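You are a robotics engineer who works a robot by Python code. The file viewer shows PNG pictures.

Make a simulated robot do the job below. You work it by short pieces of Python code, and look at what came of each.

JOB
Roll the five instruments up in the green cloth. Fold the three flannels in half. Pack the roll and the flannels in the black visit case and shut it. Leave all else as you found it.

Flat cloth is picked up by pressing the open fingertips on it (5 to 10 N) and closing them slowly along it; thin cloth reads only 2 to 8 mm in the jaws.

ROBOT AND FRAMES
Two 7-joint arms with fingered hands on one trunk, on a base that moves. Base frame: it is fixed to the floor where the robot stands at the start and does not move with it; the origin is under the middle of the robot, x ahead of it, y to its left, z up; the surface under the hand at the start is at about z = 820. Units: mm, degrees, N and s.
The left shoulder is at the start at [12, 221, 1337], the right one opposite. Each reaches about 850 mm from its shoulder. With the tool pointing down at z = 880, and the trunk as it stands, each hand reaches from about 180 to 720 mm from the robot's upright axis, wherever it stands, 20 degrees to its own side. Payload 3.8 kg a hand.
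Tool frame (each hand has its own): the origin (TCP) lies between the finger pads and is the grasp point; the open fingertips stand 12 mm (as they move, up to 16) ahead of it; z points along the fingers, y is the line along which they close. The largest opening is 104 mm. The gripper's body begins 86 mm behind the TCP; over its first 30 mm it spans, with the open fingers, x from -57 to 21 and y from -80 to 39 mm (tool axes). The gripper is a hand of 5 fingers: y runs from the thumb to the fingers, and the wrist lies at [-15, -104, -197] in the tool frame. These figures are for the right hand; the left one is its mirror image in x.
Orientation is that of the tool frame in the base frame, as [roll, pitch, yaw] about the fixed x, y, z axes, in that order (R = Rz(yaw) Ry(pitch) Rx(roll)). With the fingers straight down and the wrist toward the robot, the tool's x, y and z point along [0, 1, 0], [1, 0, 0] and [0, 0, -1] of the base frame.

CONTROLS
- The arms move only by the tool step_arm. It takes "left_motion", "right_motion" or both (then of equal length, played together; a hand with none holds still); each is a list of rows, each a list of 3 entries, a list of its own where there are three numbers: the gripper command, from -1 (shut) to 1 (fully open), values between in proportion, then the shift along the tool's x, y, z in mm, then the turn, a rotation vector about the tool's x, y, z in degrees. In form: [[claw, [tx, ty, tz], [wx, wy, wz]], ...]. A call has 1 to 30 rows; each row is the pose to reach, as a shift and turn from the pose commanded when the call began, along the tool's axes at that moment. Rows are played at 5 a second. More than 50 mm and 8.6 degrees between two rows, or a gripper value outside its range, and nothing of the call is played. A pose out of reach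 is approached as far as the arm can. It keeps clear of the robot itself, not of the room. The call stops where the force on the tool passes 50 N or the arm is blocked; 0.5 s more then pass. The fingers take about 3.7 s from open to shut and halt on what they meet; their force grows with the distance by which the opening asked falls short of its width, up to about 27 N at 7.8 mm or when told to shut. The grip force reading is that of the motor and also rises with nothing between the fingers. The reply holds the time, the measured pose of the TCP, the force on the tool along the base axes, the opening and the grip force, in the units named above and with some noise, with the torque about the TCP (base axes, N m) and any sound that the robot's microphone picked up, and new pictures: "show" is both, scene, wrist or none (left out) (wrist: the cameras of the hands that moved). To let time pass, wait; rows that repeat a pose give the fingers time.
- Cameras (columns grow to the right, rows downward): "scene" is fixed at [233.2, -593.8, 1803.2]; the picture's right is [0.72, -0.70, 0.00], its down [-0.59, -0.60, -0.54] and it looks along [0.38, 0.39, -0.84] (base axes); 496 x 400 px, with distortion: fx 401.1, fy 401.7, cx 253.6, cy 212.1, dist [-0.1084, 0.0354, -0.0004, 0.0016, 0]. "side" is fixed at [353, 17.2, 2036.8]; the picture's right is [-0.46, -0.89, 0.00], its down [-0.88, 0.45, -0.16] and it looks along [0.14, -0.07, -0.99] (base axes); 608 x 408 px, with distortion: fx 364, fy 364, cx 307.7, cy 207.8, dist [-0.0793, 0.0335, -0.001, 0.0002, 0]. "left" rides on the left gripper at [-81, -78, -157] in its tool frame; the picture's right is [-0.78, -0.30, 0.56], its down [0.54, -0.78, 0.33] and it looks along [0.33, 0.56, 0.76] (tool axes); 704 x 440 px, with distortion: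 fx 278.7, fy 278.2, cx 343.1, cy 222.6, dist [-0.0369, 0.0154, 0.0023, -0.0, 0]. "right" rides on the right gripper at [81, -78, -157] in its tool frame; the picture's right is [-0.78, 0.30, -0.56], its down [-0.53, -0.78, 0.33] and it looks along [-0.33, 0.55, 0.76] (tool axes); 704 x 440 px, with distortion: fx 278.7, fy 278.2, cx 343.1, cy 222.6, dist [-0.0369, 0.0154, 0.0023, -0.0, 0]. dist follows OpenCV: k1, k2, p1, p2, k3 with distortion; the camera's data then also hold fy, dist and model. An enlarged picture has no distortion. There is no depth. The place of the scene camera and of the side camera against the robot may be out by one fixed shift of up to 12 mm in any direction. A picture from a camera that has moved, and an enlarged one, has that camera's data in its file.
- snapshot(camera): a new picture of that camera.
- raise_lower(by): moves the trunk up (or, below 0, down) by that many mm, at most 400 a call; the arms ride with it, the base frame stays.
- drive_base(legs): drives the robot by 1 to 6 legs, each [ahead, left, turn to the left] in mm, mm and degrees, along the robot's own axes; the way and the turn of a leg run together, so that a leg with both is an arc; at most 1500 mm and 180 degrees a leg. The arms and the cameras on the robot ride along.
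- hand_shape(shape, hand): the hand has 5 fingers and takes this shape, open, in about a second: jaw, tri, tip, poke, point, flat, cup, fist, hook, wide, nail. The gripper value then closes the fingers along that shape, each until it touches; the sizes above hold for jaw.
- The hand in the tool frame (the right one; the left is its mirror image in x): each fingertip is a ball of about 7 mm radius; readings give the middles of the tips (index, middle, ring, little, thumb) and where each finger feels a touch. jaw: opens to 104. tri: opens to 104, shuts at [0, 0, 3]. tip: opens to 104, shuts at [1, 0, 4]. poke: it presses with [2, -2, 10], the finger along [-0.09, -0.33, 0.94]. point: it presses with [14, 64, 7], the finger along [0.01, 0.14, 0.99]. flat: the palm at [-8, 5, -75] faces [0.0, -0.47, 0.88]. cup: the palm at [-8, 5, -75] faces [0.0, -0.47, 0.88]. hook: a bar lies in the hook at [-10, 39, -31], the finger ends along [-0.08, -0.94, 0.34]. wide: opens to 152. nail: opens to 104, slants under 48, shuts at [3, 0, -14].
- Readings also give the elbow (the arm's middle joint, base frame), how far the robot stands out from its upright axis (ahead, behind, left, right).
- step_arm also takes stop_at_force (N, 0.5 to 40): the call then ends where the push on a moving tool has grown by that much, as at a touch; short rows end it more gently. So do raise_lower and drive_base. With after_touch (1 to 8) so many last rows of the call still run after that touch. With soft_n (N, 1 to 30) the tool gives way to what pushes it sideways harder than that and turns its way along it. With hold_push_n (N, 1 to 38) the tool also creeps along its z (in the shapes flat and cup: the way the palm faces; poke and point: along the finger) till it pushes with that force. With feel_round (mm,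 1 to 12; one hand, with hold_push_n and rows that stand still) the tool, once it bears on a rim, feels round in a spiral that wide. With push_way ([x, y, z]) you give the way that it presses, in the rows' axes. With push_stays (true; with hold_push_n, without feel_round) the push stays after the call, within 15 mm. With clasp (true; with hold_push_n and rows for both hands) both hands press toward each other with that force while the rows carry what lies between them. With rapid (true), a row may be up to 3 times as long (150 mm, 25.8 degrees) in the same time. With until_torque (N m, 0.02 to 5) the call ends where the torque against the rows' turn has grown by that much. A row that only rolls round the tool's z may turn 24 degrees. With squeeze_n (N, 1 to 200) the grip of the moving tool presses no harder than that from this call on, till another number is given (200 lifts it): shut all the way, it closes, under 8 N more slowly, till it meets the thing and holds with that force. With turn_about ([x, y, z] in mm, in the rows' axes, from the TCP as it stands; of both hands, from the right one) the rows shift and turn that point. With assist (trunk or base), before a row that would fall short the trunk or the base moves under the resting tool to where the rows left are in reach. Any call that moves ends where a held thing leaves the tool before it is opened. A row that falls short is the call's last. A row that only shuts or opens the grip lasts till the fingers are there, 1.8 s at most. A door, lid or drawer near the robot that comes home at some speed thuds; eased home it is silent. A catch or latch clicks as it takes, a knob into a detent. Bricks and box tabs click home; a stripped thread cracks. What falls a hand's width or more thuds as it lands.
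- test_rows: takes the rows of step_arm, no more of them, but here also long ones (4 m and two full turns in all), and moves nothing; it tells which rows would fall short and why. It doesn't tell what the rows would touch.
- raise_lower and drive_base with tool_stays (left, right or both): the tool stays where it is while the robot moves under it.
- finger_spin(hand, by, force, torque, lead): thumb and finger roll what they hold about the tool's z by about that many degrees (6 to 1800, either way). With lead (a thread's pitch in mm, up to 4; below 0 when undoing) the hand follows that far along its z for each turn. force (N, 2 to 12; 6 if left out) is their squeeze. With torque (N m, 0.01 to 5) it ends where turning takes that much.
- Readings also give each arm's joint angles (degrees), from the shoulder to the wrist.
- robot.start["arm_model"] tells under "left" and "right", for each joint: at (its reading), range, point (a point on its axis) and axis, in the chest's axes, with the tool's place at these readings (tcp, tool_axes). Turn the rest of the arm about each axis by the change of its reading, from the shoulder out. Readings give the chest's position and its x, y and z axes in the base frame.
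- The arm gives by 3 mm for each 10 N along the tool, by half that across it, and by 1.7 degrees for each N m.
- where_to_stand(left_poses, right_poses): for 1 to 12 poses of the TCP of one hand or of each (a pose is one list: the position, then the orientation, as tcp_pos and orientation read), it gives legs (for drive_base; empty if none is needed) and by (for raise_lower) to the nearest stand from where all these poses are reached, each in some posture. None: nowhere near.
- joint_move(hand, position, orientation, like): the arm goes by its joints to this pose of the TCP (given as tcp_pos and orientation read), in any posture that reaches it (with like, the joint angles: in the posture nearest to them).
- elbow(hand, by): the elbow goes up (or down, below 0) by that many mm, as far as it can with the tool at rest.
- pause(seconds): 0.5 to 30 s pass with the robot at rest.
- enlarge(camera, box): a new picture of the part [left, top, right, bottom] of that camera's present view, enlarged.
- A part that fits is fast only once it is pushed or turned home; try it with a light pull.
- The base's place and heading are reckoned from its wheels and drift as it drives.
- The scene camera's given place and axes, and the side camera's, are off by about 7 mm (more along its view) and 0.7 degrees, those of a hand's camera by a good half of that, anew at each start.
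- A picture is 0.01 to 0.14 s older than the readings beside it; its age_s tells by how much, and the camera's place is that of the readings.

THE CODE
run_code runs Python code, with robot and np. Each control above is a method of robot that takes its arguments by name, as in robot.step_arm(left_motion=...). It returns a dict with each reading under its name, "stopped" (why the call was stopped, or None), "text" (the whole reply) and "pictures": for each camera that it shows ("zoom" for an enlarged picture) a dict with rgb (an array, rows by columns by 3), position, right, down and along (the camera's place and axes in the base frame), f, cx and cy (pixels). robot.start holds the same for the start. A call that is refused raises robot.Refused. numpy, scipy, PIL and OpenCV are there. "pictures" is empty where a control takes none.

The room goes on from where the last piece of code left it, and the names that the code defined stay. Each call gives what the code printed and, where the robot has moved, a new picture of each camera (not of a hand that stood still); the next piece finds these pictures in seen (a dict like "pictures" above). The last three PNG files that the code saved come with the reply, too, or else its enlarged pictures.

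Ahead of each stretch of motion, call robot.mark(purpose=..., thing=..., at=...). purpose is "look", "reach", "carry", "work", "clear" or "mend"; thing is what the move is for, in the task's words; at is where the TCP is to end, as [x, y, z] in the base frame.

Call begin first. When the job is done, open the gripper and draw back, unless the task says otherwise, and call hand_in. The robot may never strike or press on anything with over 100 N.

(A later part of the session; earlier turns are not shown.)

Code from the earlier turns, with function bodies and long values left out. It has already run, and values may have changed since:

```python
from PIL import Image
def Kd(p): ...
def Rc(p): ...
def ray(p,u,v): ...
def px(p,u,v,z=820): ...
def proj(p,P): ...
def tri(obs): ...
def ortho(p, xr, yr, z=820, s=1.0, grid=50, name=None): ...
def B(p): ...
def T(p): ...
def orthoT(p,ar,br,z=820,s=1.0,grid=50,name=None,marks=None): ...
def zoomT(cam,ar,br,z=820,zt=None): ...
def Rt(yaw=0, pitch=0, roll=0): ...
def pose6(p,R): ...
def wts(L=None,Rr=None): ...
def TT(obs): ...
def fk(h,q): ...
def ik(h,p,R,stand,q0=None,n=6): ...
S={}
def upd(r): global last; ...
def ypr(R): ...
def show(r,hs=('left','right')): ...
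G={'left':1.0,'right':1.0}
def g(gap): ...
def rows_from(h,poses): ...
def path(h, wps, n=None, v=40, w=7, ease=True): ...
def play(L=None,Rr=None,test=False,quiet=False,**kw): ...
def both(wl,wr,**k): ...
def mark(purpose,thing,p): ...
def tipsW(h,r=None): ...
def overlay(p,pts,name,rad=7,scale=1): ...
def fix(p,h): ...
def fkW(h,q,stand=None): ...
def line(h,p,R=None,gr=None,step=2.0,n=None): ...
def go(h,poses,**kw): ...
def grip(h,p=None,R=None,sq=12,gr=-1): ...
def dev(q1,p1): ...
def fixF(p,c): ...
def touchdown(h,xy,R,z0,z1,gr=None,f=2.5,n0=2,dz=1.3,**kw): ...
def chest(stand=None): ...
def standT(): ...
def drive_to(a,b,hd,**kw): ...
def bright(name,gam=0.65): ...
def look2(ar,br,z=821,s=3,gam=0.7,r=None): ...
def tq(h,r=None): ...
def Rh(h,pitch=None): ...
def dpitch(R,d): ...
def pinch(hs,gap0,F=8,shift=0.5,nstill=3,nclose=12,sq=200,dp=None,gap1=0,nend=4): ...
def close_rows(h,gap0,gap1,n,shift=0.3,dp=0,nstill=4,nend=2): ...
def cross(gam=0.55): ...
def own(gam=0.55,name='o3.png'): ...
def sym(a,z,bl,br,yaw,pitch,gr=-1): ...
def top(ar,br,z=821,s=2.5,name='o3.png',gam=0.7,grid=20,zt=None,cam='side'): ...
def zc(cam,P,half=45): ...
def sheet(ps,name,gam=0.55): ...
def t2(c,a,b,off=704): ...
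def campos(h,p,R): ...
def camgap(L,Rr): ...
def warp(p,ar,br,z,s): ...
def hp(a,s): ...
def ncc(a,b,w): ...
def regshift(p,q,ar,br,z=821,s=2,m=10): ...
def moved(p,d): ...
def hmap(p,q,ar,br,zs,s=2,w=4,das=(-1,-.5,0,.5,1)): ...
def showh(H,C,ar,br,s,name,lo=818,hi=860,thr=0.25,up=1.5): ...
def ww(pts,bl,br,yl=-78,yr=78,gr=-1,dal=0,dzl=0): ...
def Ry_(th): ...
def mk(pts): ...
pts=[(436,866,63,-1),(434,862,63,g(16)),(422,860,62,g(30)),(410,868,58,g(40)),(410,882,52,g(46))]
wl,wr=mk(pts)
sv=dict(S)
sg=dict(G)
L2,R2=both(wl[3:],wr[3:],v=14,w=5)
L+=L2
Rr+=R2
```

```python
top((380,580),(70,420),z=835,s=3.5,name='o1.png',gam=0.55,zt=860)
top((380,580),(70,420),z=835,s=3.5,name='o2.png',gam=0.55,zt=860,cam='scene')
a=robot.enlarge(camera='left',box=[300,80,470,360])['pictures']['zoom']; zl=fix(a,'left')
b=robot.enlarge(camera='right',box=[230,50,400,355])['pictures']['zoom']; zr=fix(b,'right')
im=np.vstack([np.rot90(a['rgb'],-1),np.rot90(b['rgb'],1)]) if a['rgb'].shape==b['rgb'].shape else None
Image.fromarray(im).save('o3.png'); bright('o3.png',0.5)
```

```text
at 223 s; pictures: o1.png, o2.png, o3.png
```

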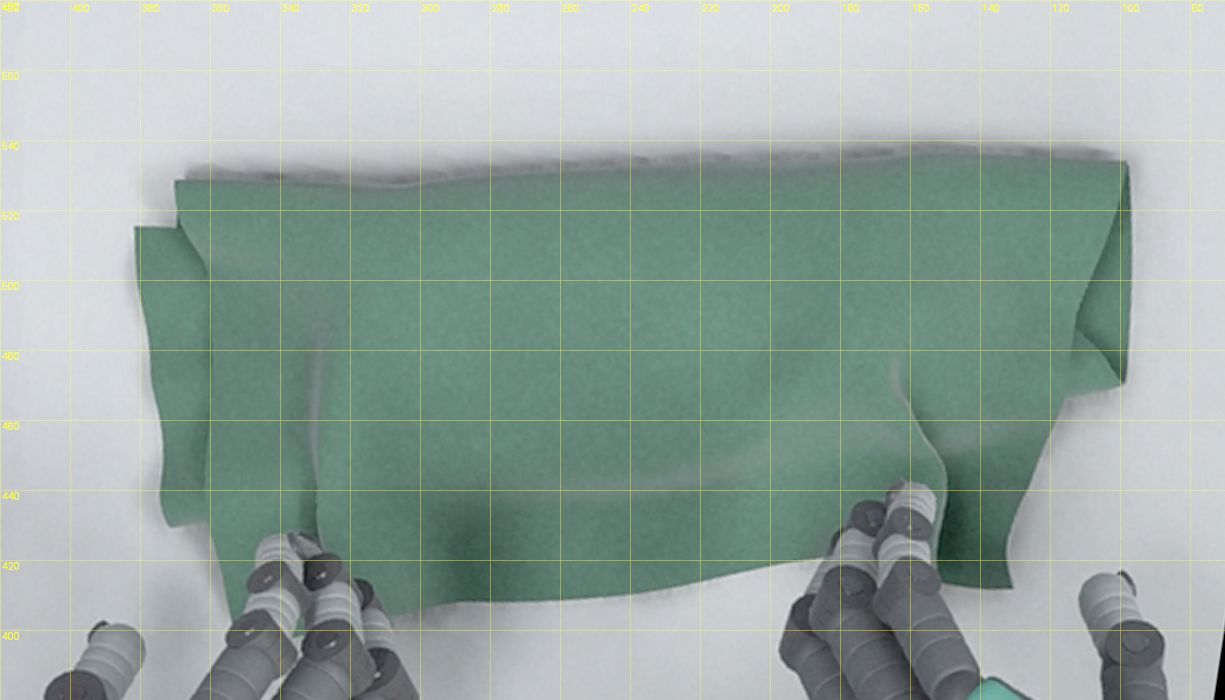

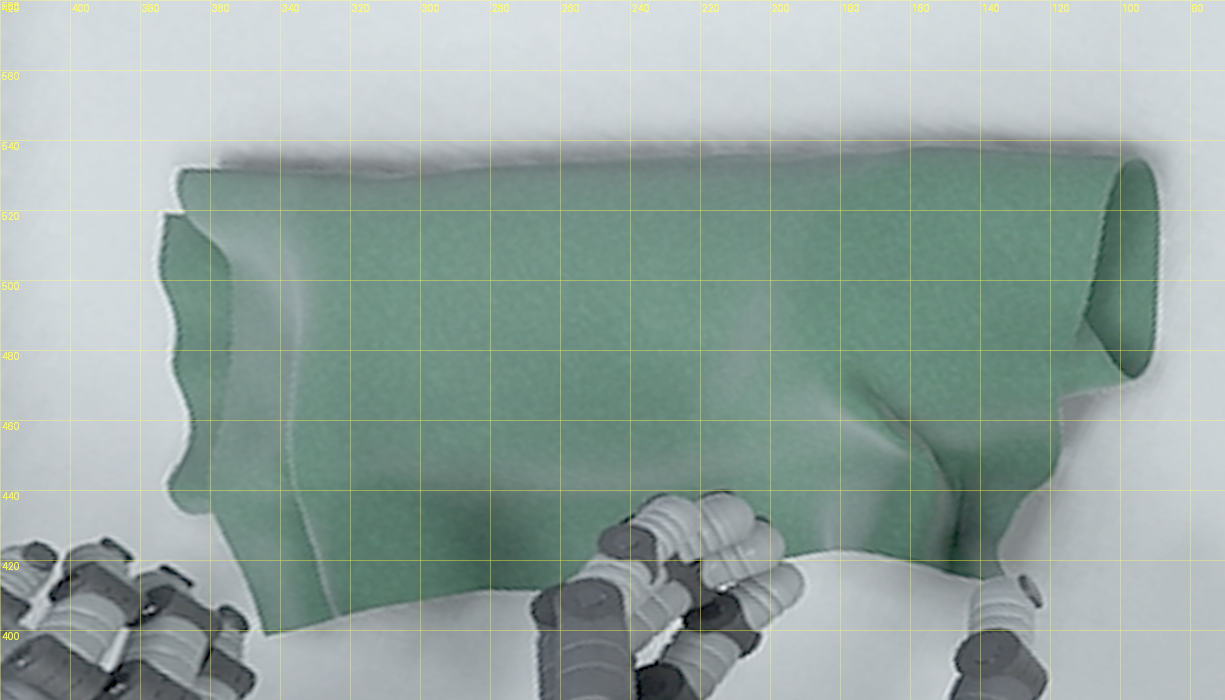

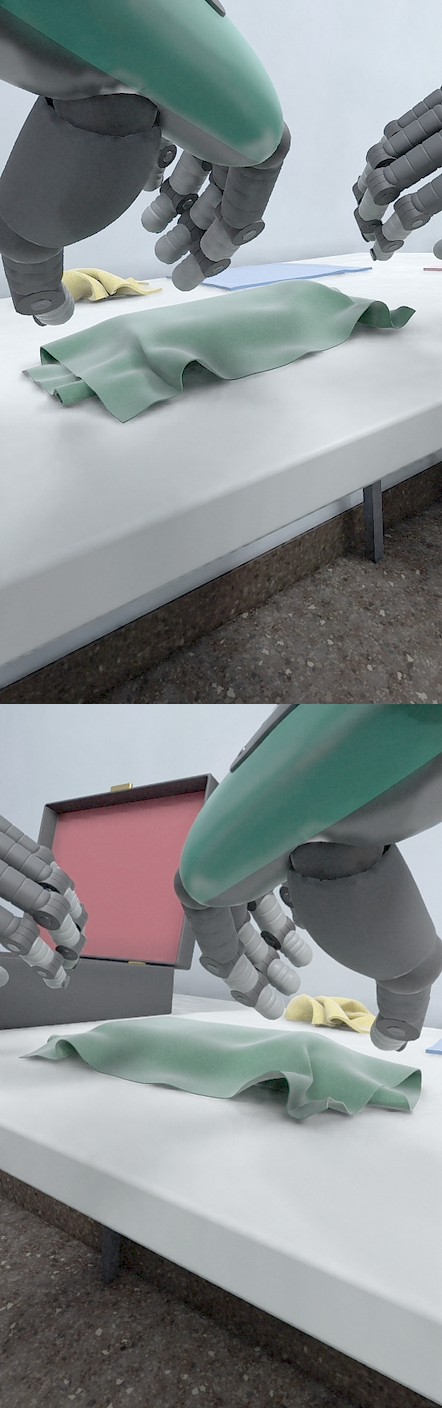

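```python
wr=[([450,170,908],Ry_(32)@Rt(55),g(70)),([480,215,912],Ry_(10)@Rt(20),g(92)),([492,243,892],Rt(5.5),g(96))]
wl=[([440,380,915],Ry_(32)@Rt(-65),g(50)),([490,425,950],Ry_(10)@Rt(-45),g(55)),([510,440,960],Rt(-35),g(58))]
L,Rr=both(wl,wr,v=30,w=7)
print(camgap(L,Rr))
if play(L,Rr,test=True):
    mark('reach','the roll',[492,243,892])
    r=play(L,Rr)
    look2((380,580),(80,400),z=835,s=3.5,gam=0.55)
```

```text
[326. 313. 298. 285. 272. 259. 240. 223. 207. 193. 180. 167. 151. 135.
 126. 123.]
TEST 16 every row is in reach
t 226.3 stopped None
  left [510.6 440.6 959.9] ypr [-35.1  -0.   -0. ] F [ 0.6 -0.4  0.5] gap 56.4 gf 0.0 elb [ 172.  681. 1050.] q [ 23.  51. -19. 121.  58. -75.   2.]
  right [492.9 243.1 892.6] ypr [ 5.3 -0.1  0.2] F [-0.3  0.1  0.2] gap 97.4 gf 0.0 elb [199. -12. 952.] q [ 22.  10. -43. 114.  -3. -92.  40.]
  | left joints allow a turn about the tool's z of: [180.0, -70.0]
  | right joints allow a turn about the tool's z of: [50.0, -230.0]
at 226 s; pictures: scene, right, left, side, o1.png, o2.png
```

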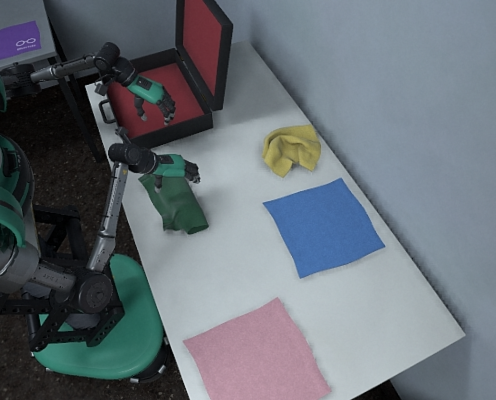

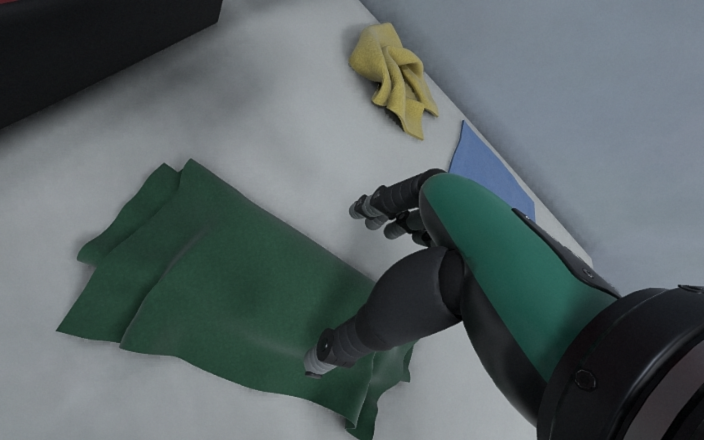

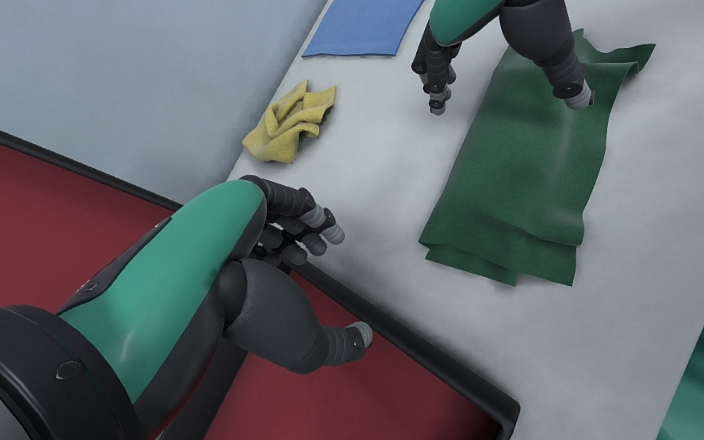

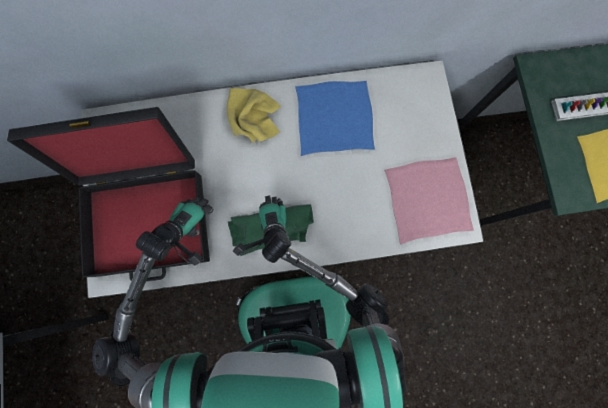

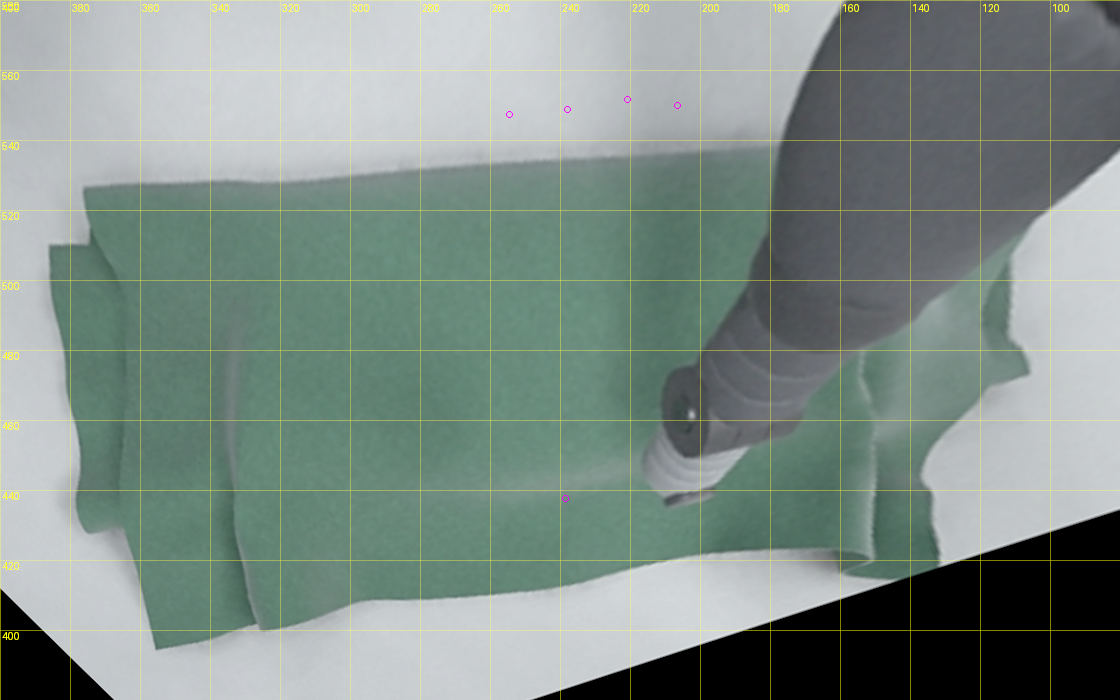

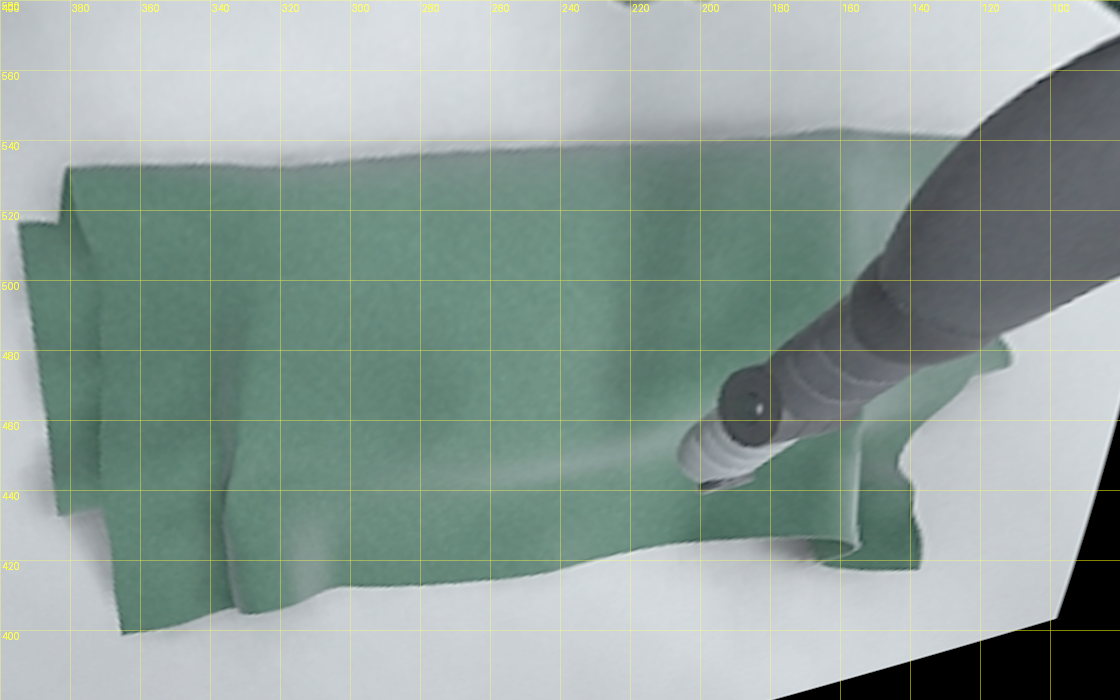

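```python
R=Rt(5.5); mark('reach','the roll',[482,242,833])
r=go('right',path('right',[([492,243,850],R,g(97))],v=14)+[([492,243,z],R,g(97)) for z in (846,842,839,836,834,833)],stop_at_force=5)
own()
```

```text
t 229.7 stopped None
  right [492.7 243.4 832.5] ypr [ 5.4 -0.1  0.2] F [0.  0.2 0.1] gap 96.7 gf 0.1 elb [189. -30. 951.] q [ 21.  14. -47. 108.  -4. -83.  45.]
  | right joints allow a turn about the tool's z of: [60.0, -220.0]
at 230 s; pictures: scene, right, side, o3.png
```

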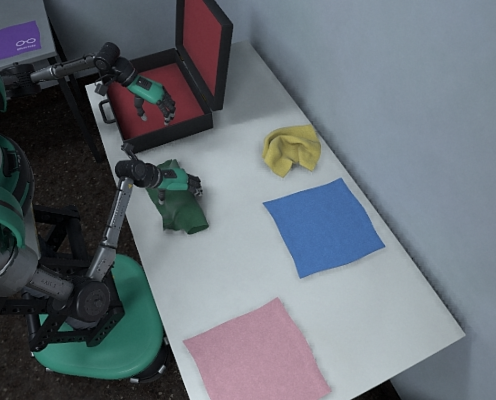

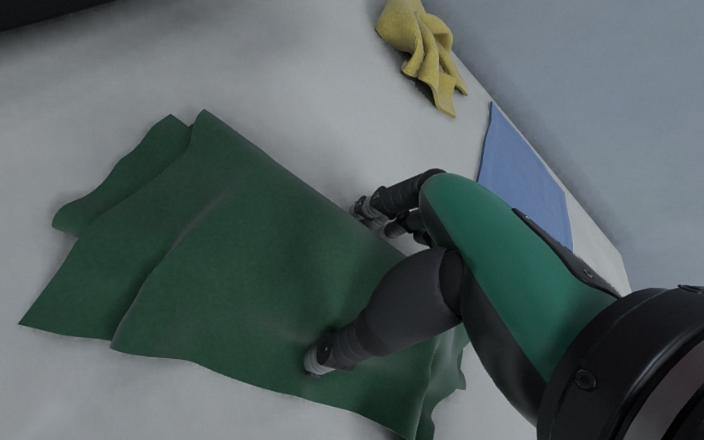

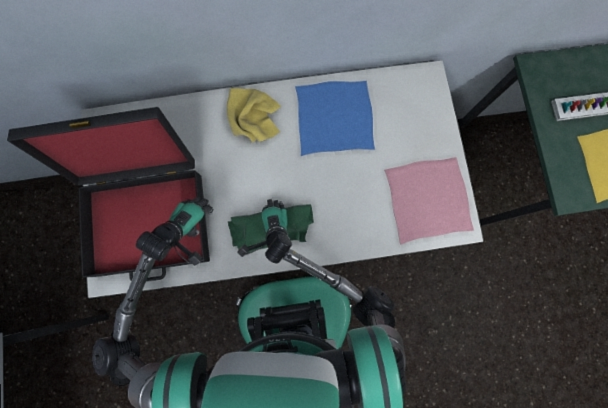

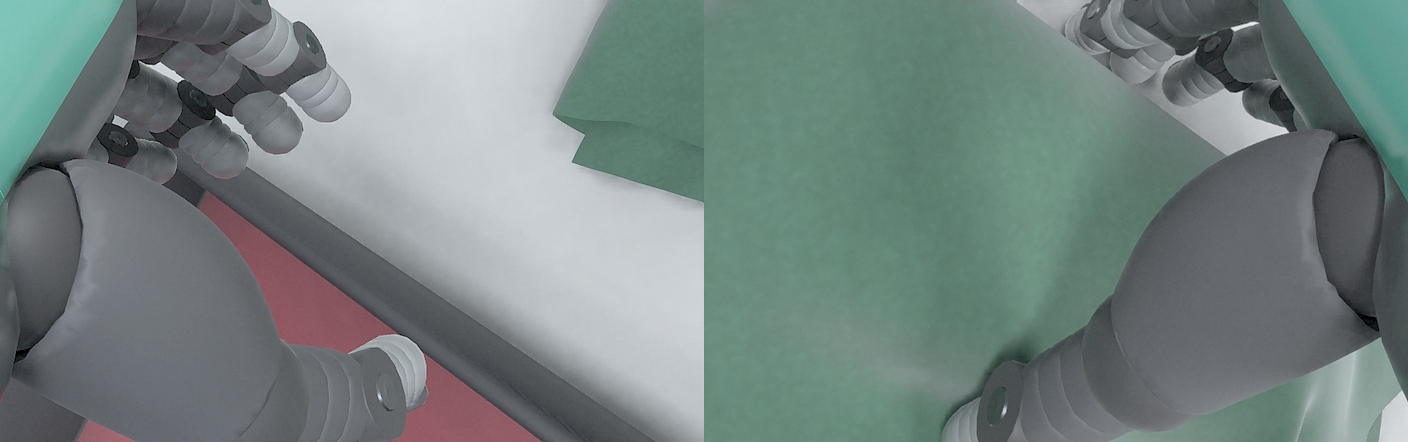

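```python
p,R=S['right']; R=Rt(5.5); y=R[:,1]
rows=[(p+[0,0,0.5],R,g(93)),(p+[0,0,0.5],R,g(89))]
for k in range(1,8): rows.append((p+[0,0,0.5]-y*1.3*k,R,g(89-3.3*k)))
rows+=[(rows[-1][0],R,g(58)),(rows[-1][0],R,g(45)),(rows[-1][0],R,-1)]
r=go('right',rows,squeeze_n=14)
print(r['right_fingertips'],tq('right'))
a=zc('scene',[480,240,850],130); b=zc('left',[480,240,850],130); sheet([a,b],'o3.png')
```

```text
t 233.7 stopped None
  right [483.5 242.  833.2] ypr [ 5.9  0.3 -0.1] F [-0.   0.3 -0.4] gap 68.9 gf 14.1 elb [182. -35. 949.] q [ 19.  15. -48. 111.  -5. -83.  45.]
  | right_touch: [[6.6, 35.5, 5.0], -, -, -, -]
  | right joints allow a turn about the tool's z of: [60.0, -230.0]
[[6.1, 42.2, 4.8], [-10.8, 41.7, 4.0], [-28.0, 41.4, -0.1], [-42.8, 41.0, -12.0], [1.8, -38.7, 2.2]] [ 0.008 -0.053  0.01 ]
o3.png x offsets [  0 496]
at 234 s; pictures: scene, right, side, o3.png
```

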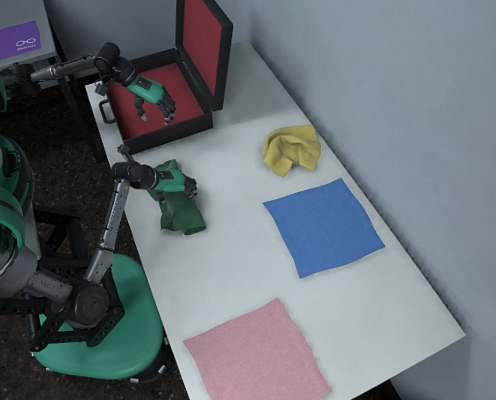

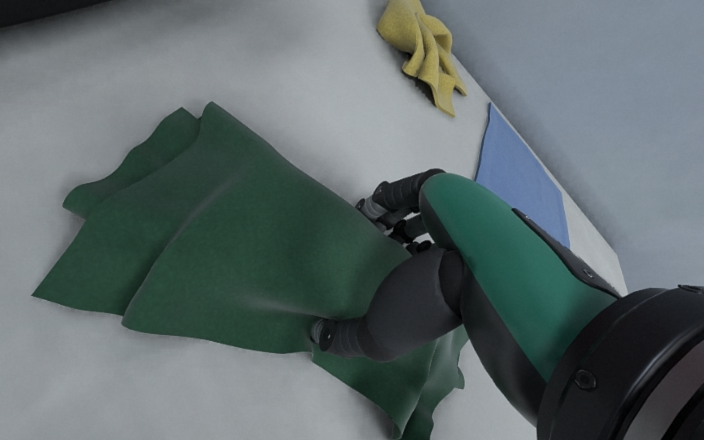

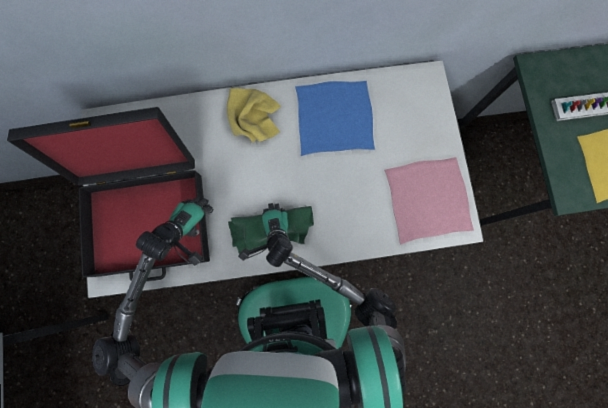

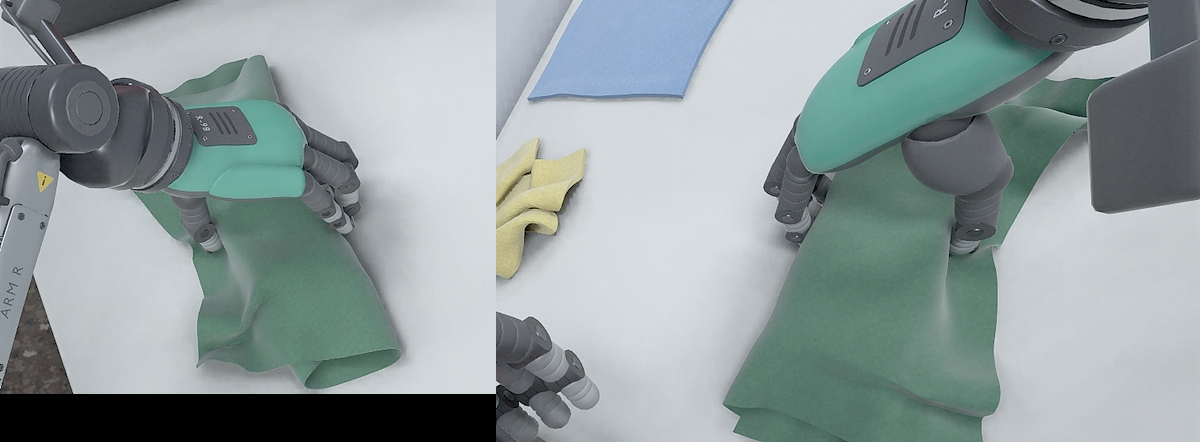

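```python
p,R=S['right']; R=Rt(5.5)
mark('work','the roll',p+[0,0,14])
r=go('right',line('right',p+[0,0,14],R,-1,step=2.5)+[(p+[0,0,14],R,-1)]*2)
print(r['right_fingertips'],tq('right'))
a=zc('scene',[480,240,850],130); b=zc('left',[480,240,850],130); sheet([a,b],'o3.png')
```

```text
t 236.4 stopped None
  right [483.2 241.8 848. ] ypr [ 5.4 -0.1  0.1] F [-0.   0.1 -2.5] gap 68.9 gf 13.9 elb [186. -31. 950.] q [ 20.  14. -47. 112.  -4. -86.  44.]
  | right_touch: [[6.2, 36.2, 5.1], -, -, -, -]
  | right joints allow a turn about the tool's z of: [60.0, -230.0]
[[6.1, 42.2, 4.8], [-10.8, 41.7, 4.0], [-28.0, 41.4, -0.1], [-42.8, 41.0, -12.0], [1.8, -38.7, 2.2]] [ 0.015 -0.024  0.01 ]
o3.png x offsets [  0 496]
at 236 s; pictures: scene, right, side, o3.png
```

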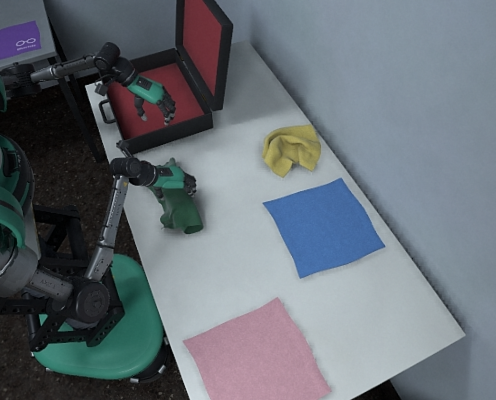

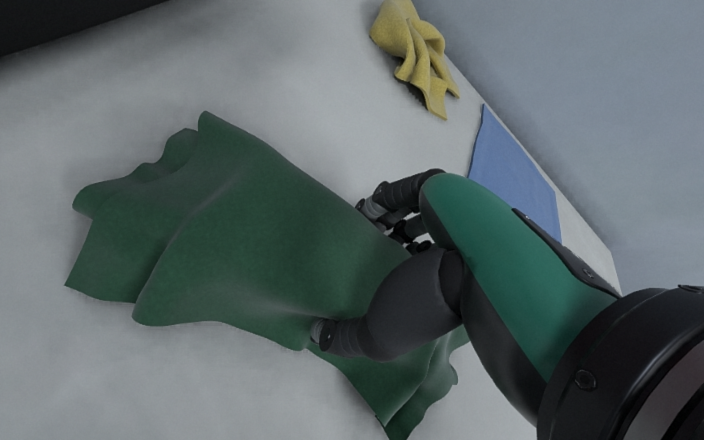

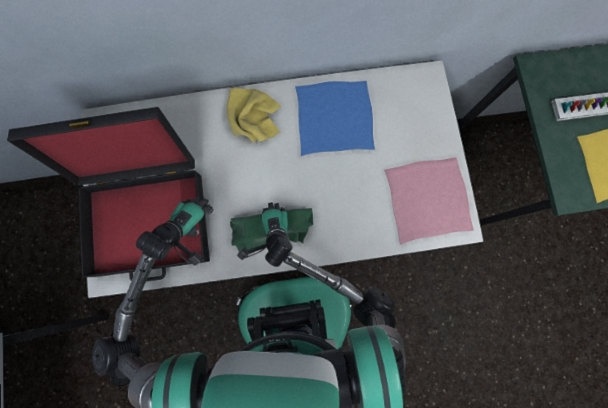

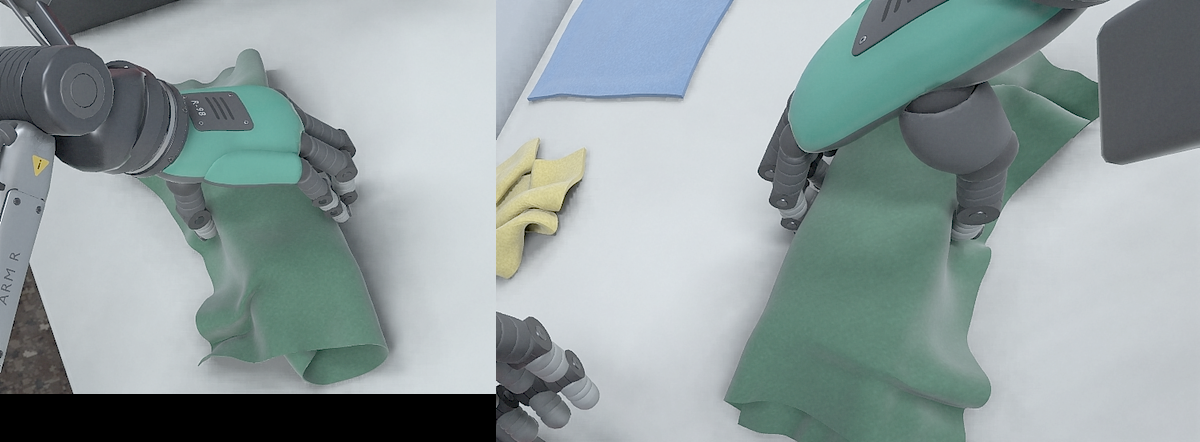

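```python
R=Rt(5.5); p=np.array([490,242,876.])
mark('work','the roll',p)
r=go('right',path('right',[(p,R,-1)],v=6))
print(r['right_fingertips'],tq('right'))
a=zc('scene',[480,240,860],130); b=zc('left',[480,260,860],130); sheet([a,b],'o3.png')
```

```text
t 238.5 stopped None
  right [489.9 242.1 875.7] ypr [ 5.4 -0.1  0.1] F [ 0.1 -0.1 -2.7] gap 68.9 gf 13.9 elb [199. -25. 954.] q [ 23.  13. -46. 114.  -2. -90.  43.]
  | right_touch: [[5.5, 35.8, 4.2], -, -, -, -]
  | right joints allow a turn about the tool's z of: [50.0, -230.0]
[[6.1, 42.2, 4.8], [-10.8, 41.7, 4.0], [-28.0, 41.4, -0.1], [-42.8, 41.0, -12.0], [1.8, -38.7, 2.2]] [ 0.   -0.   -0.01]
o3.png x offsets [  0 496]
at 239 s; pictures: scene, right, side, o3.png
```

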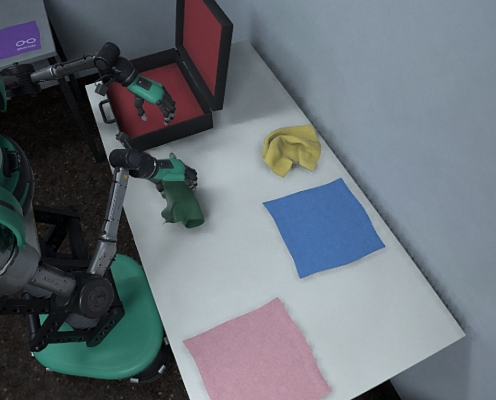

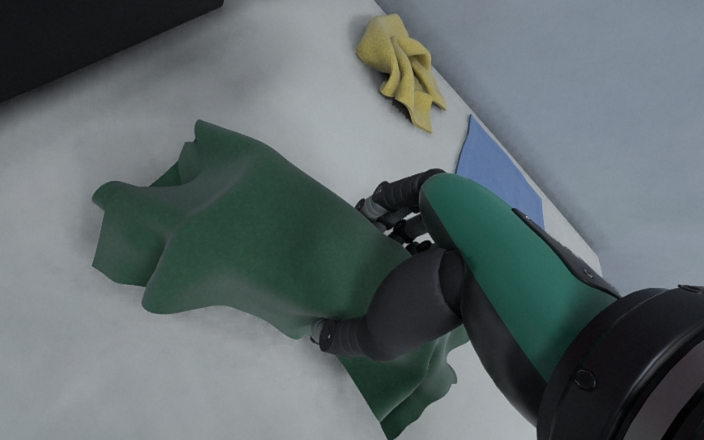

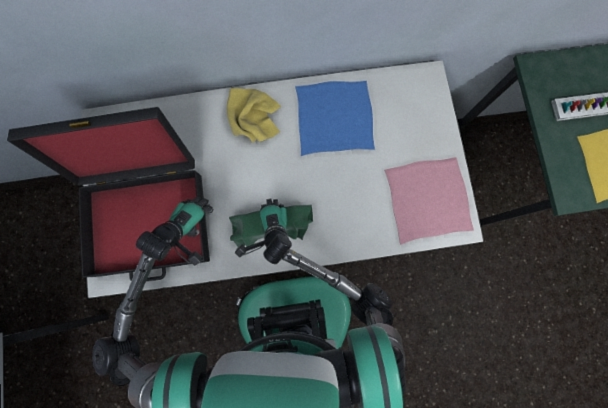

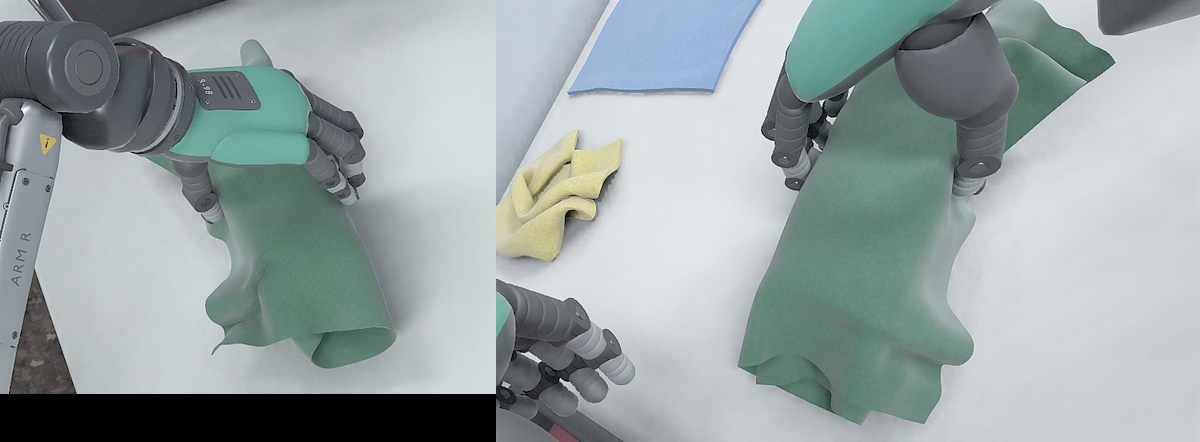

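```python
R=Rt(0)
rows=path('right',[([482,265,862],Rt(2),-1),([460,280,847],R,-1),([425,282,840],R,-1),([398,282,836.5],R,-1)],v=8)
print(camgap([(*S['left'],0)],rows))
```

```text
[132. 129. 126. 124. 123. 123. 124. 126. 128. 130. 132. 135. 138. 141.
 145. 149. 153. 156. 157.]
at 239 s; pictures: none, as the robot has not moved
```

```python
mark('work','the roll',[398,282,836])
r=go('right',rows)
print(r['right_fingertips'],tq('right'))
a=zc('scene',[400,280,850],130); b=zc('side',[400,280,850],130); sheet([a,b],'o3.png')
```

```text
t 242.6 stopped None
  right [398.5 282.4 836. ] ypr [ 0.   0.1 -0.4] F [ 0.2  0.1 -2.6] gap 68.9 gf 14.6 elb [162. -18. 940.] q [ 16.  12. -61. 117. -16. -94.  59.]
  | right_touch: [[5.6, 36.0, 5.5], -, -, -, -]
  | right joints allow a turn about the tool's z of: [50.0, -260.0]
[[6.1, 42.2, 4.8], [-10.8, 41.7, 4.0], [-28.0, 41.4, -0.1], [-42.8, 41.0, -12.0], [1.8, -38.7, 2.2]] [ 0.003 -0.022  0.01 ]
o3.png x offsets [  0 496]
at 243 s; pictures: scene, right, side, o3.png
```

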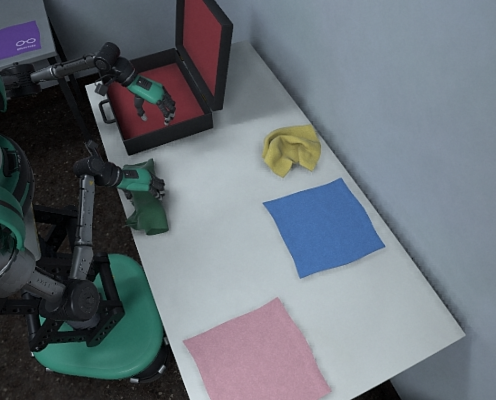

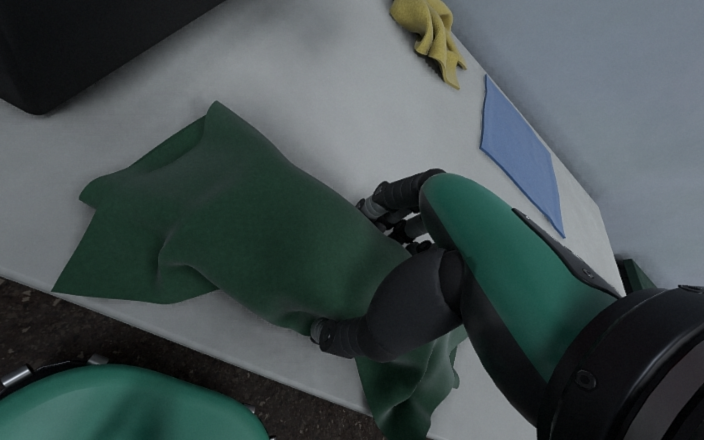

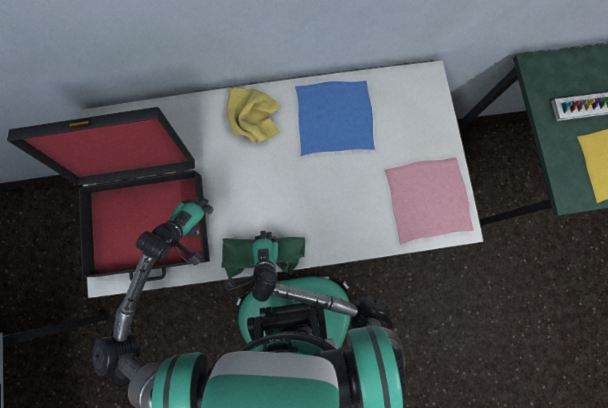

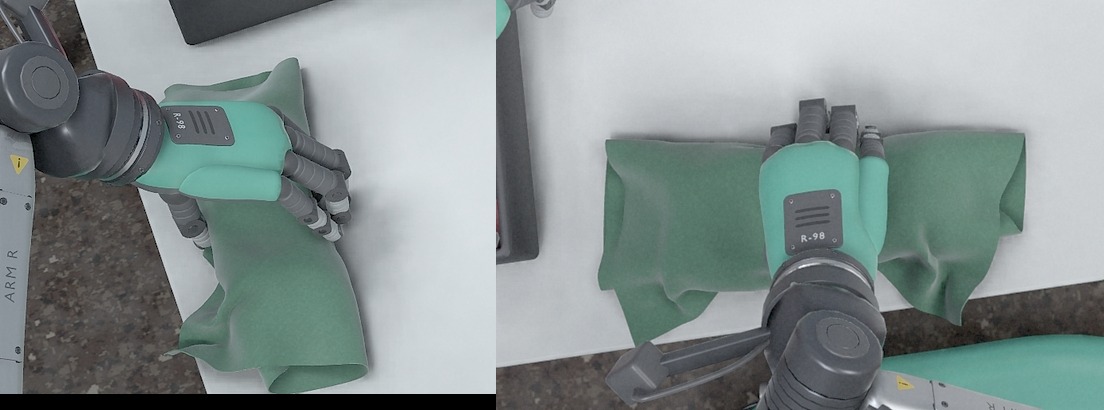

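```python
R=Rt(0)
r=go('right',[([398,282,z],R,-1) for z in (835,834,833)])
mark('clear','the roll',[470,200,930])
rows=[([398,282,833],R,g(q)) for q in (72,76,82,88,92)]+[([398,282,z],R,g(94)) for z in (838,848,862,878)]
sv=dict(S); sg=dict(G); S['right']=(np.array([398,282,878.]),R); G['right']=g(94)
rows+=path('right',[([420,250,905],Rt(5),g(85)),([490,150,935],Rt(10),g(70))],v=25); S.update(sv); G.update(sg)
r=go('right',rows)
top((300,480),(110,450),z=835,s=3.5,name='o1.png',gam=0.55,zt=860)
a=zc('scene',[400,280,850],130); sheet([a],'o2.png')
```

```text
t 243.7 stopped None
  right [398.2 281.5 833.6] ypr [-0.   0.3  0.1] F [ 0.2  0.2 -1.4] gap 68.5 gf 13.8 elb [162. -23. 941.] q [ 16.  13. -61. 117. -16. -94.  60.]
  | right_touch: [[6.1, 35.8, 4.7], -, -, -, -]
  | right joints allow a turn about the tool's z of: [50.0, -260.0]
t 248.4 stopped None
  right [490.  149.8 934.4] ypr [ 9.8 -0.1 -0.1] F [-0.1  0.4  0.2] gap 72.9 gf 0.0 elb [197. -98. 975.] q [ 23.  27. -33. 127.  15. -93.  34.]
  | right joints allow a turn about the tool's z of: [40.0, -220.0]
o2.png x offsets [0]
at 248 s; pictures: scene, right, side, o1.png, o2.png
```

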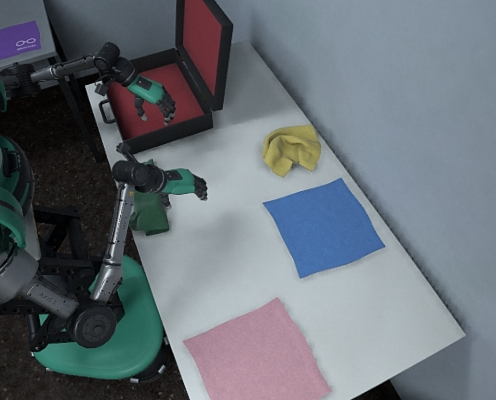

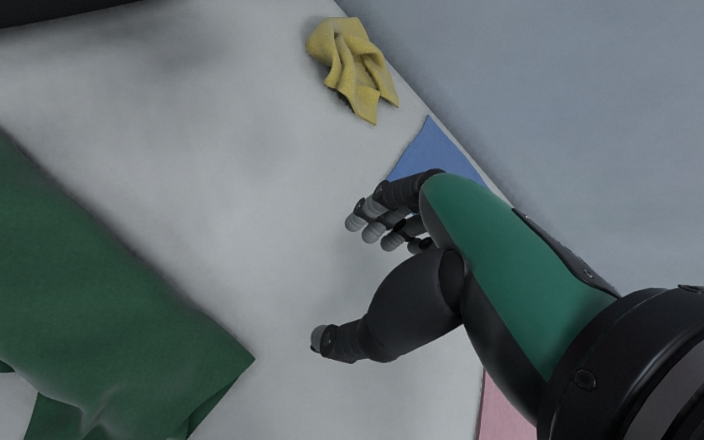

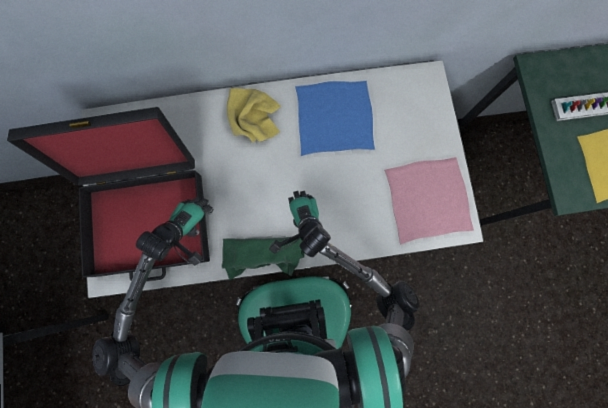

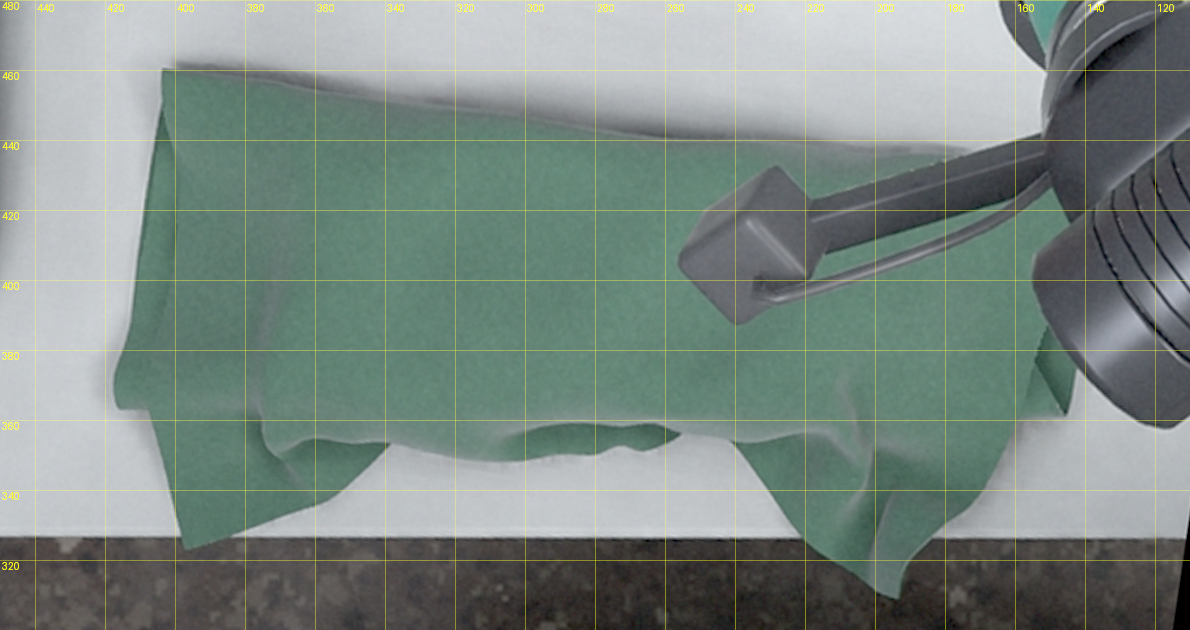

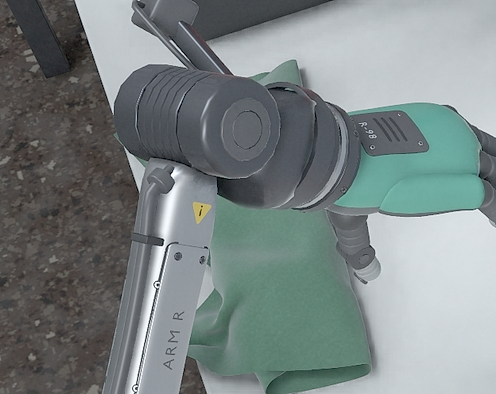

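```python
top((760,1010),(130,380),z=830,s=3.2,name='o1.png',gam=0.8,zt=860)
ps=[zc('scene',[895,255,835],130),zc('right',[895,255,835],130)]; sheet(ps,'o2.png',0.75)
ps2=[zc('side',[895,255,835],130),zc('left',[895,255,835],130)]; sheet(ps2,'o3.png',0.75)
```

```text
o2.png x offsets [  0 496]
o3.png x offsets [  0 608]
at 248 s; pictures: o1.png, o2.png, o3.png
```

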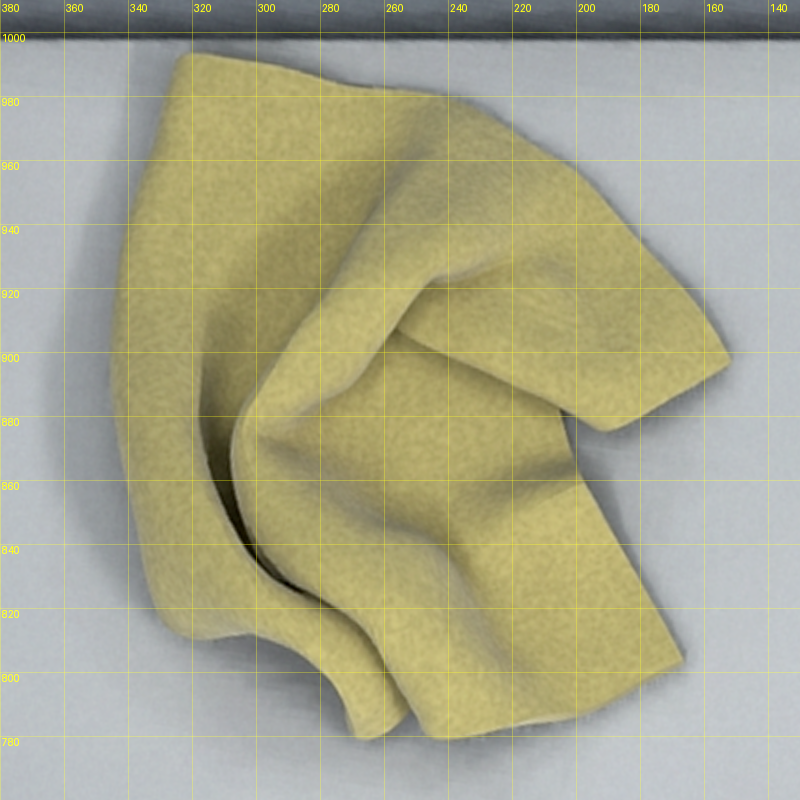

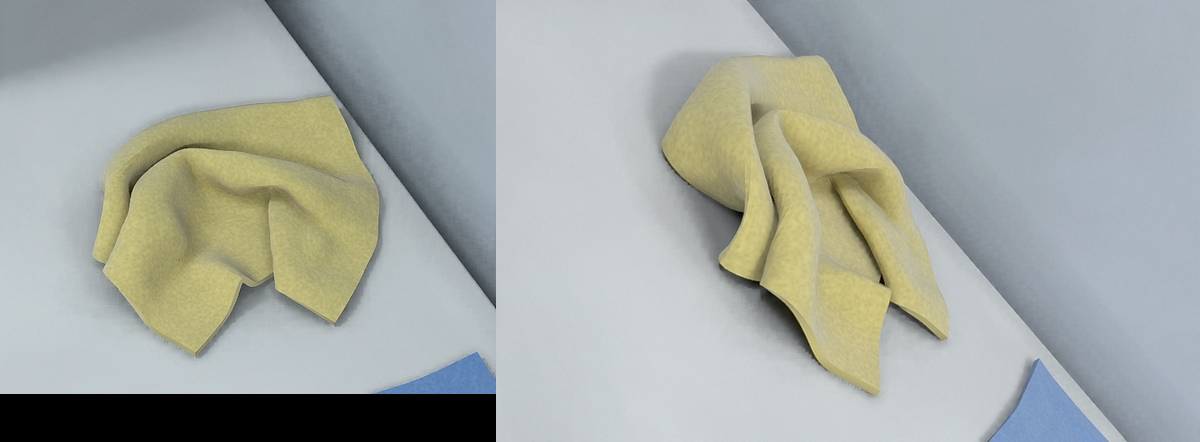

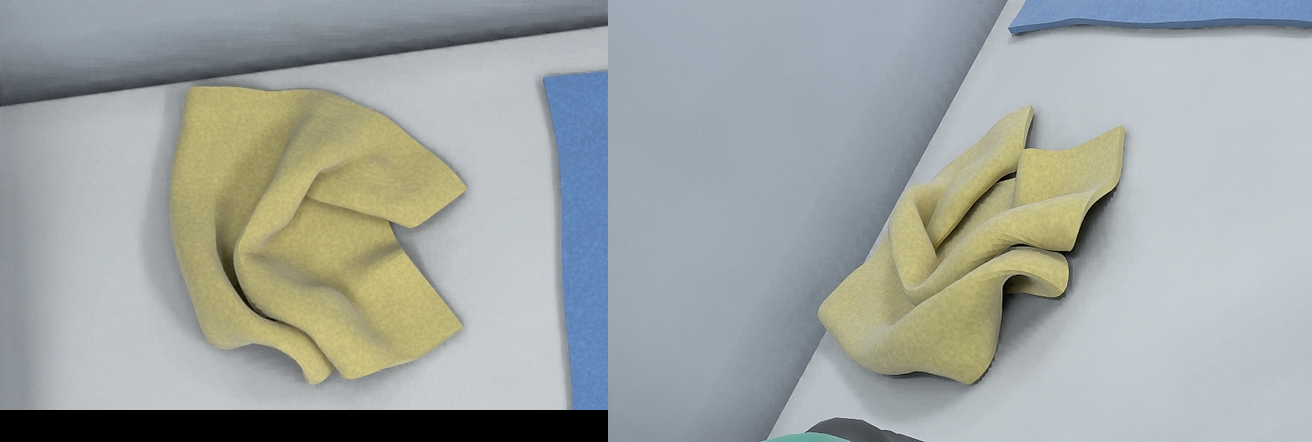

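```python
zs=ps2[0]; 
print('C1',TT([(ps[0],197,354),(ps[1],878-496,392),(ps2[0],464,326),(ps2[1],1124-608,127)]))
print('C2',TT([(ps[0],335,322),(ps[1],947-496,339),(ps2[0],467,189),(ps2[1],1032-608,107)]))
for st in ((125,238,0,1224),(125,238,0,1190),(110,238,0,1170),(135,238,0,1190)):
    for yaw in (28,45,60):
        print(st,yaw,ik('right',[818,200,831],Rt(yaw),st,q0=last['right_joint angles'],n=1))
print(last['text'][-700:])
```

```text
C1 (array([813., 172., 820.]), [6.2, 9.7, 11.4, 11.0])
C2 (array([907., 158., 820.]), [7.7, 8.8, 12.0, 11.8])
(125, 238, 0, 1224) 28 (np.float64(0.0), array([ 65.,  -7., -21.,  23.,  26., -47., -18.]), array([ 420.,   63., 1100.]))
(125, 238, 0, 1224) 45 (np.float64(10.0), array([ 73.,  -4., -53.,  11.,  75., -44., -45.]), array([ 432.,   63., 1130.]))
(125, 238, 0, 1224) 60 (np.float64(24.0), array([ 73.,  -3., -49.,  11.,  79., -49., -63.]), array([ 433.,   57., 1131.]))
(125, 238, 0, 1190) 28 (np.float64(0.0), array([ 61.,  -2., -26.,  40.,  27., -56., -11.]), array([ 418.,   43., 1042.]))
(125, 238, 0, 1190) 45 (np.float64(0.0), array([ 72.,  -2., -40.,  22.,  57., -53., -38.]), array([ 439.,   44., 1088.]))
(125, 238, 0, 1190) 60 (np.float64(13.0), array([ 77.,  -4., -40.,  11.,  69., -55., -61.]), array([ 445.,   57., 1112.]))
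(110, 238, 0, 1170) 28 (np.float64(0.0), array([ 67.,  -3., -28.,  36.,  29., -56., -12.]), array([ 417.,   46., 1041.]))
(110, 238, 0, 1170) 45 (np.float64(2.0), array([ 80.,  -5., -47.,  11.,  68., -51., -42.]), array([ 435.,   63., 1101.]))
(110, 238, 0, 1170) 60 (np.float64(17.0), array([ 79.,  -5., -28.,  11.,  58., -57., -61.]), array([ 436.,   57., 1101.]))
(135, 238, 0, 1190) 28 (np.float64(0.0), array([ 58.,  -1., -27.,  46.,  26., -58.,  -9.]), array([ 420.,   35., 1028.]))
(135, 238, 0, 1190) 45 (np.float64(0.0), array([ 66.,   1., -36.,  34.,  51., -56., -33.]), array([ 439.,   28., 1061.]))
(135, 238, 0, 1190) 60 (np.float64(6.0), array([ 77.,  -4., -45.,  11.,  74., -56., -61.]), array([ 455.,   57., 1112.]))
 [-179.9, 0.1, 80.8]
right_contact_force: [0.0, 0.4, 0.2]
right_torque: [-0.06, 0.0, -0.03]
right_finger_gap: 72.9
right_finger_force: 0.0
right_shape: jaw
right_fingertips: [[6.1, 42.1, 3.6], [-10.8, 41.7, 4.0], [-28.0, 43.5, -0.3], [-43.3, 44.4, -13.4], [0.3, -43.2, 3.7]]
right_joint angles: [22.7, 26.6, -33.0, 126.9, 15.2, -93.2, 34.3]
right_elbow: [154.1, -157.0, 975.1]
right joints allow a turn about the tool's z of: [40.0, -220.0]
trunk travel left (down, up): [-295.0, 161.0]
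robot x, y, heading: [129.3, 206.9, -18.8]
stands out: [530.0, 380.0, 520.0, 400.0]
chest position: [120.5, 211.3, 1223.7]
chest axes: [[0.9454, -0.3183, -0.0702], [0.3191, 0.9477, 0.0], [0.0665, -0.0224, 0.9975]]
at 248 s; pictures: none, as the robot has not moved
```

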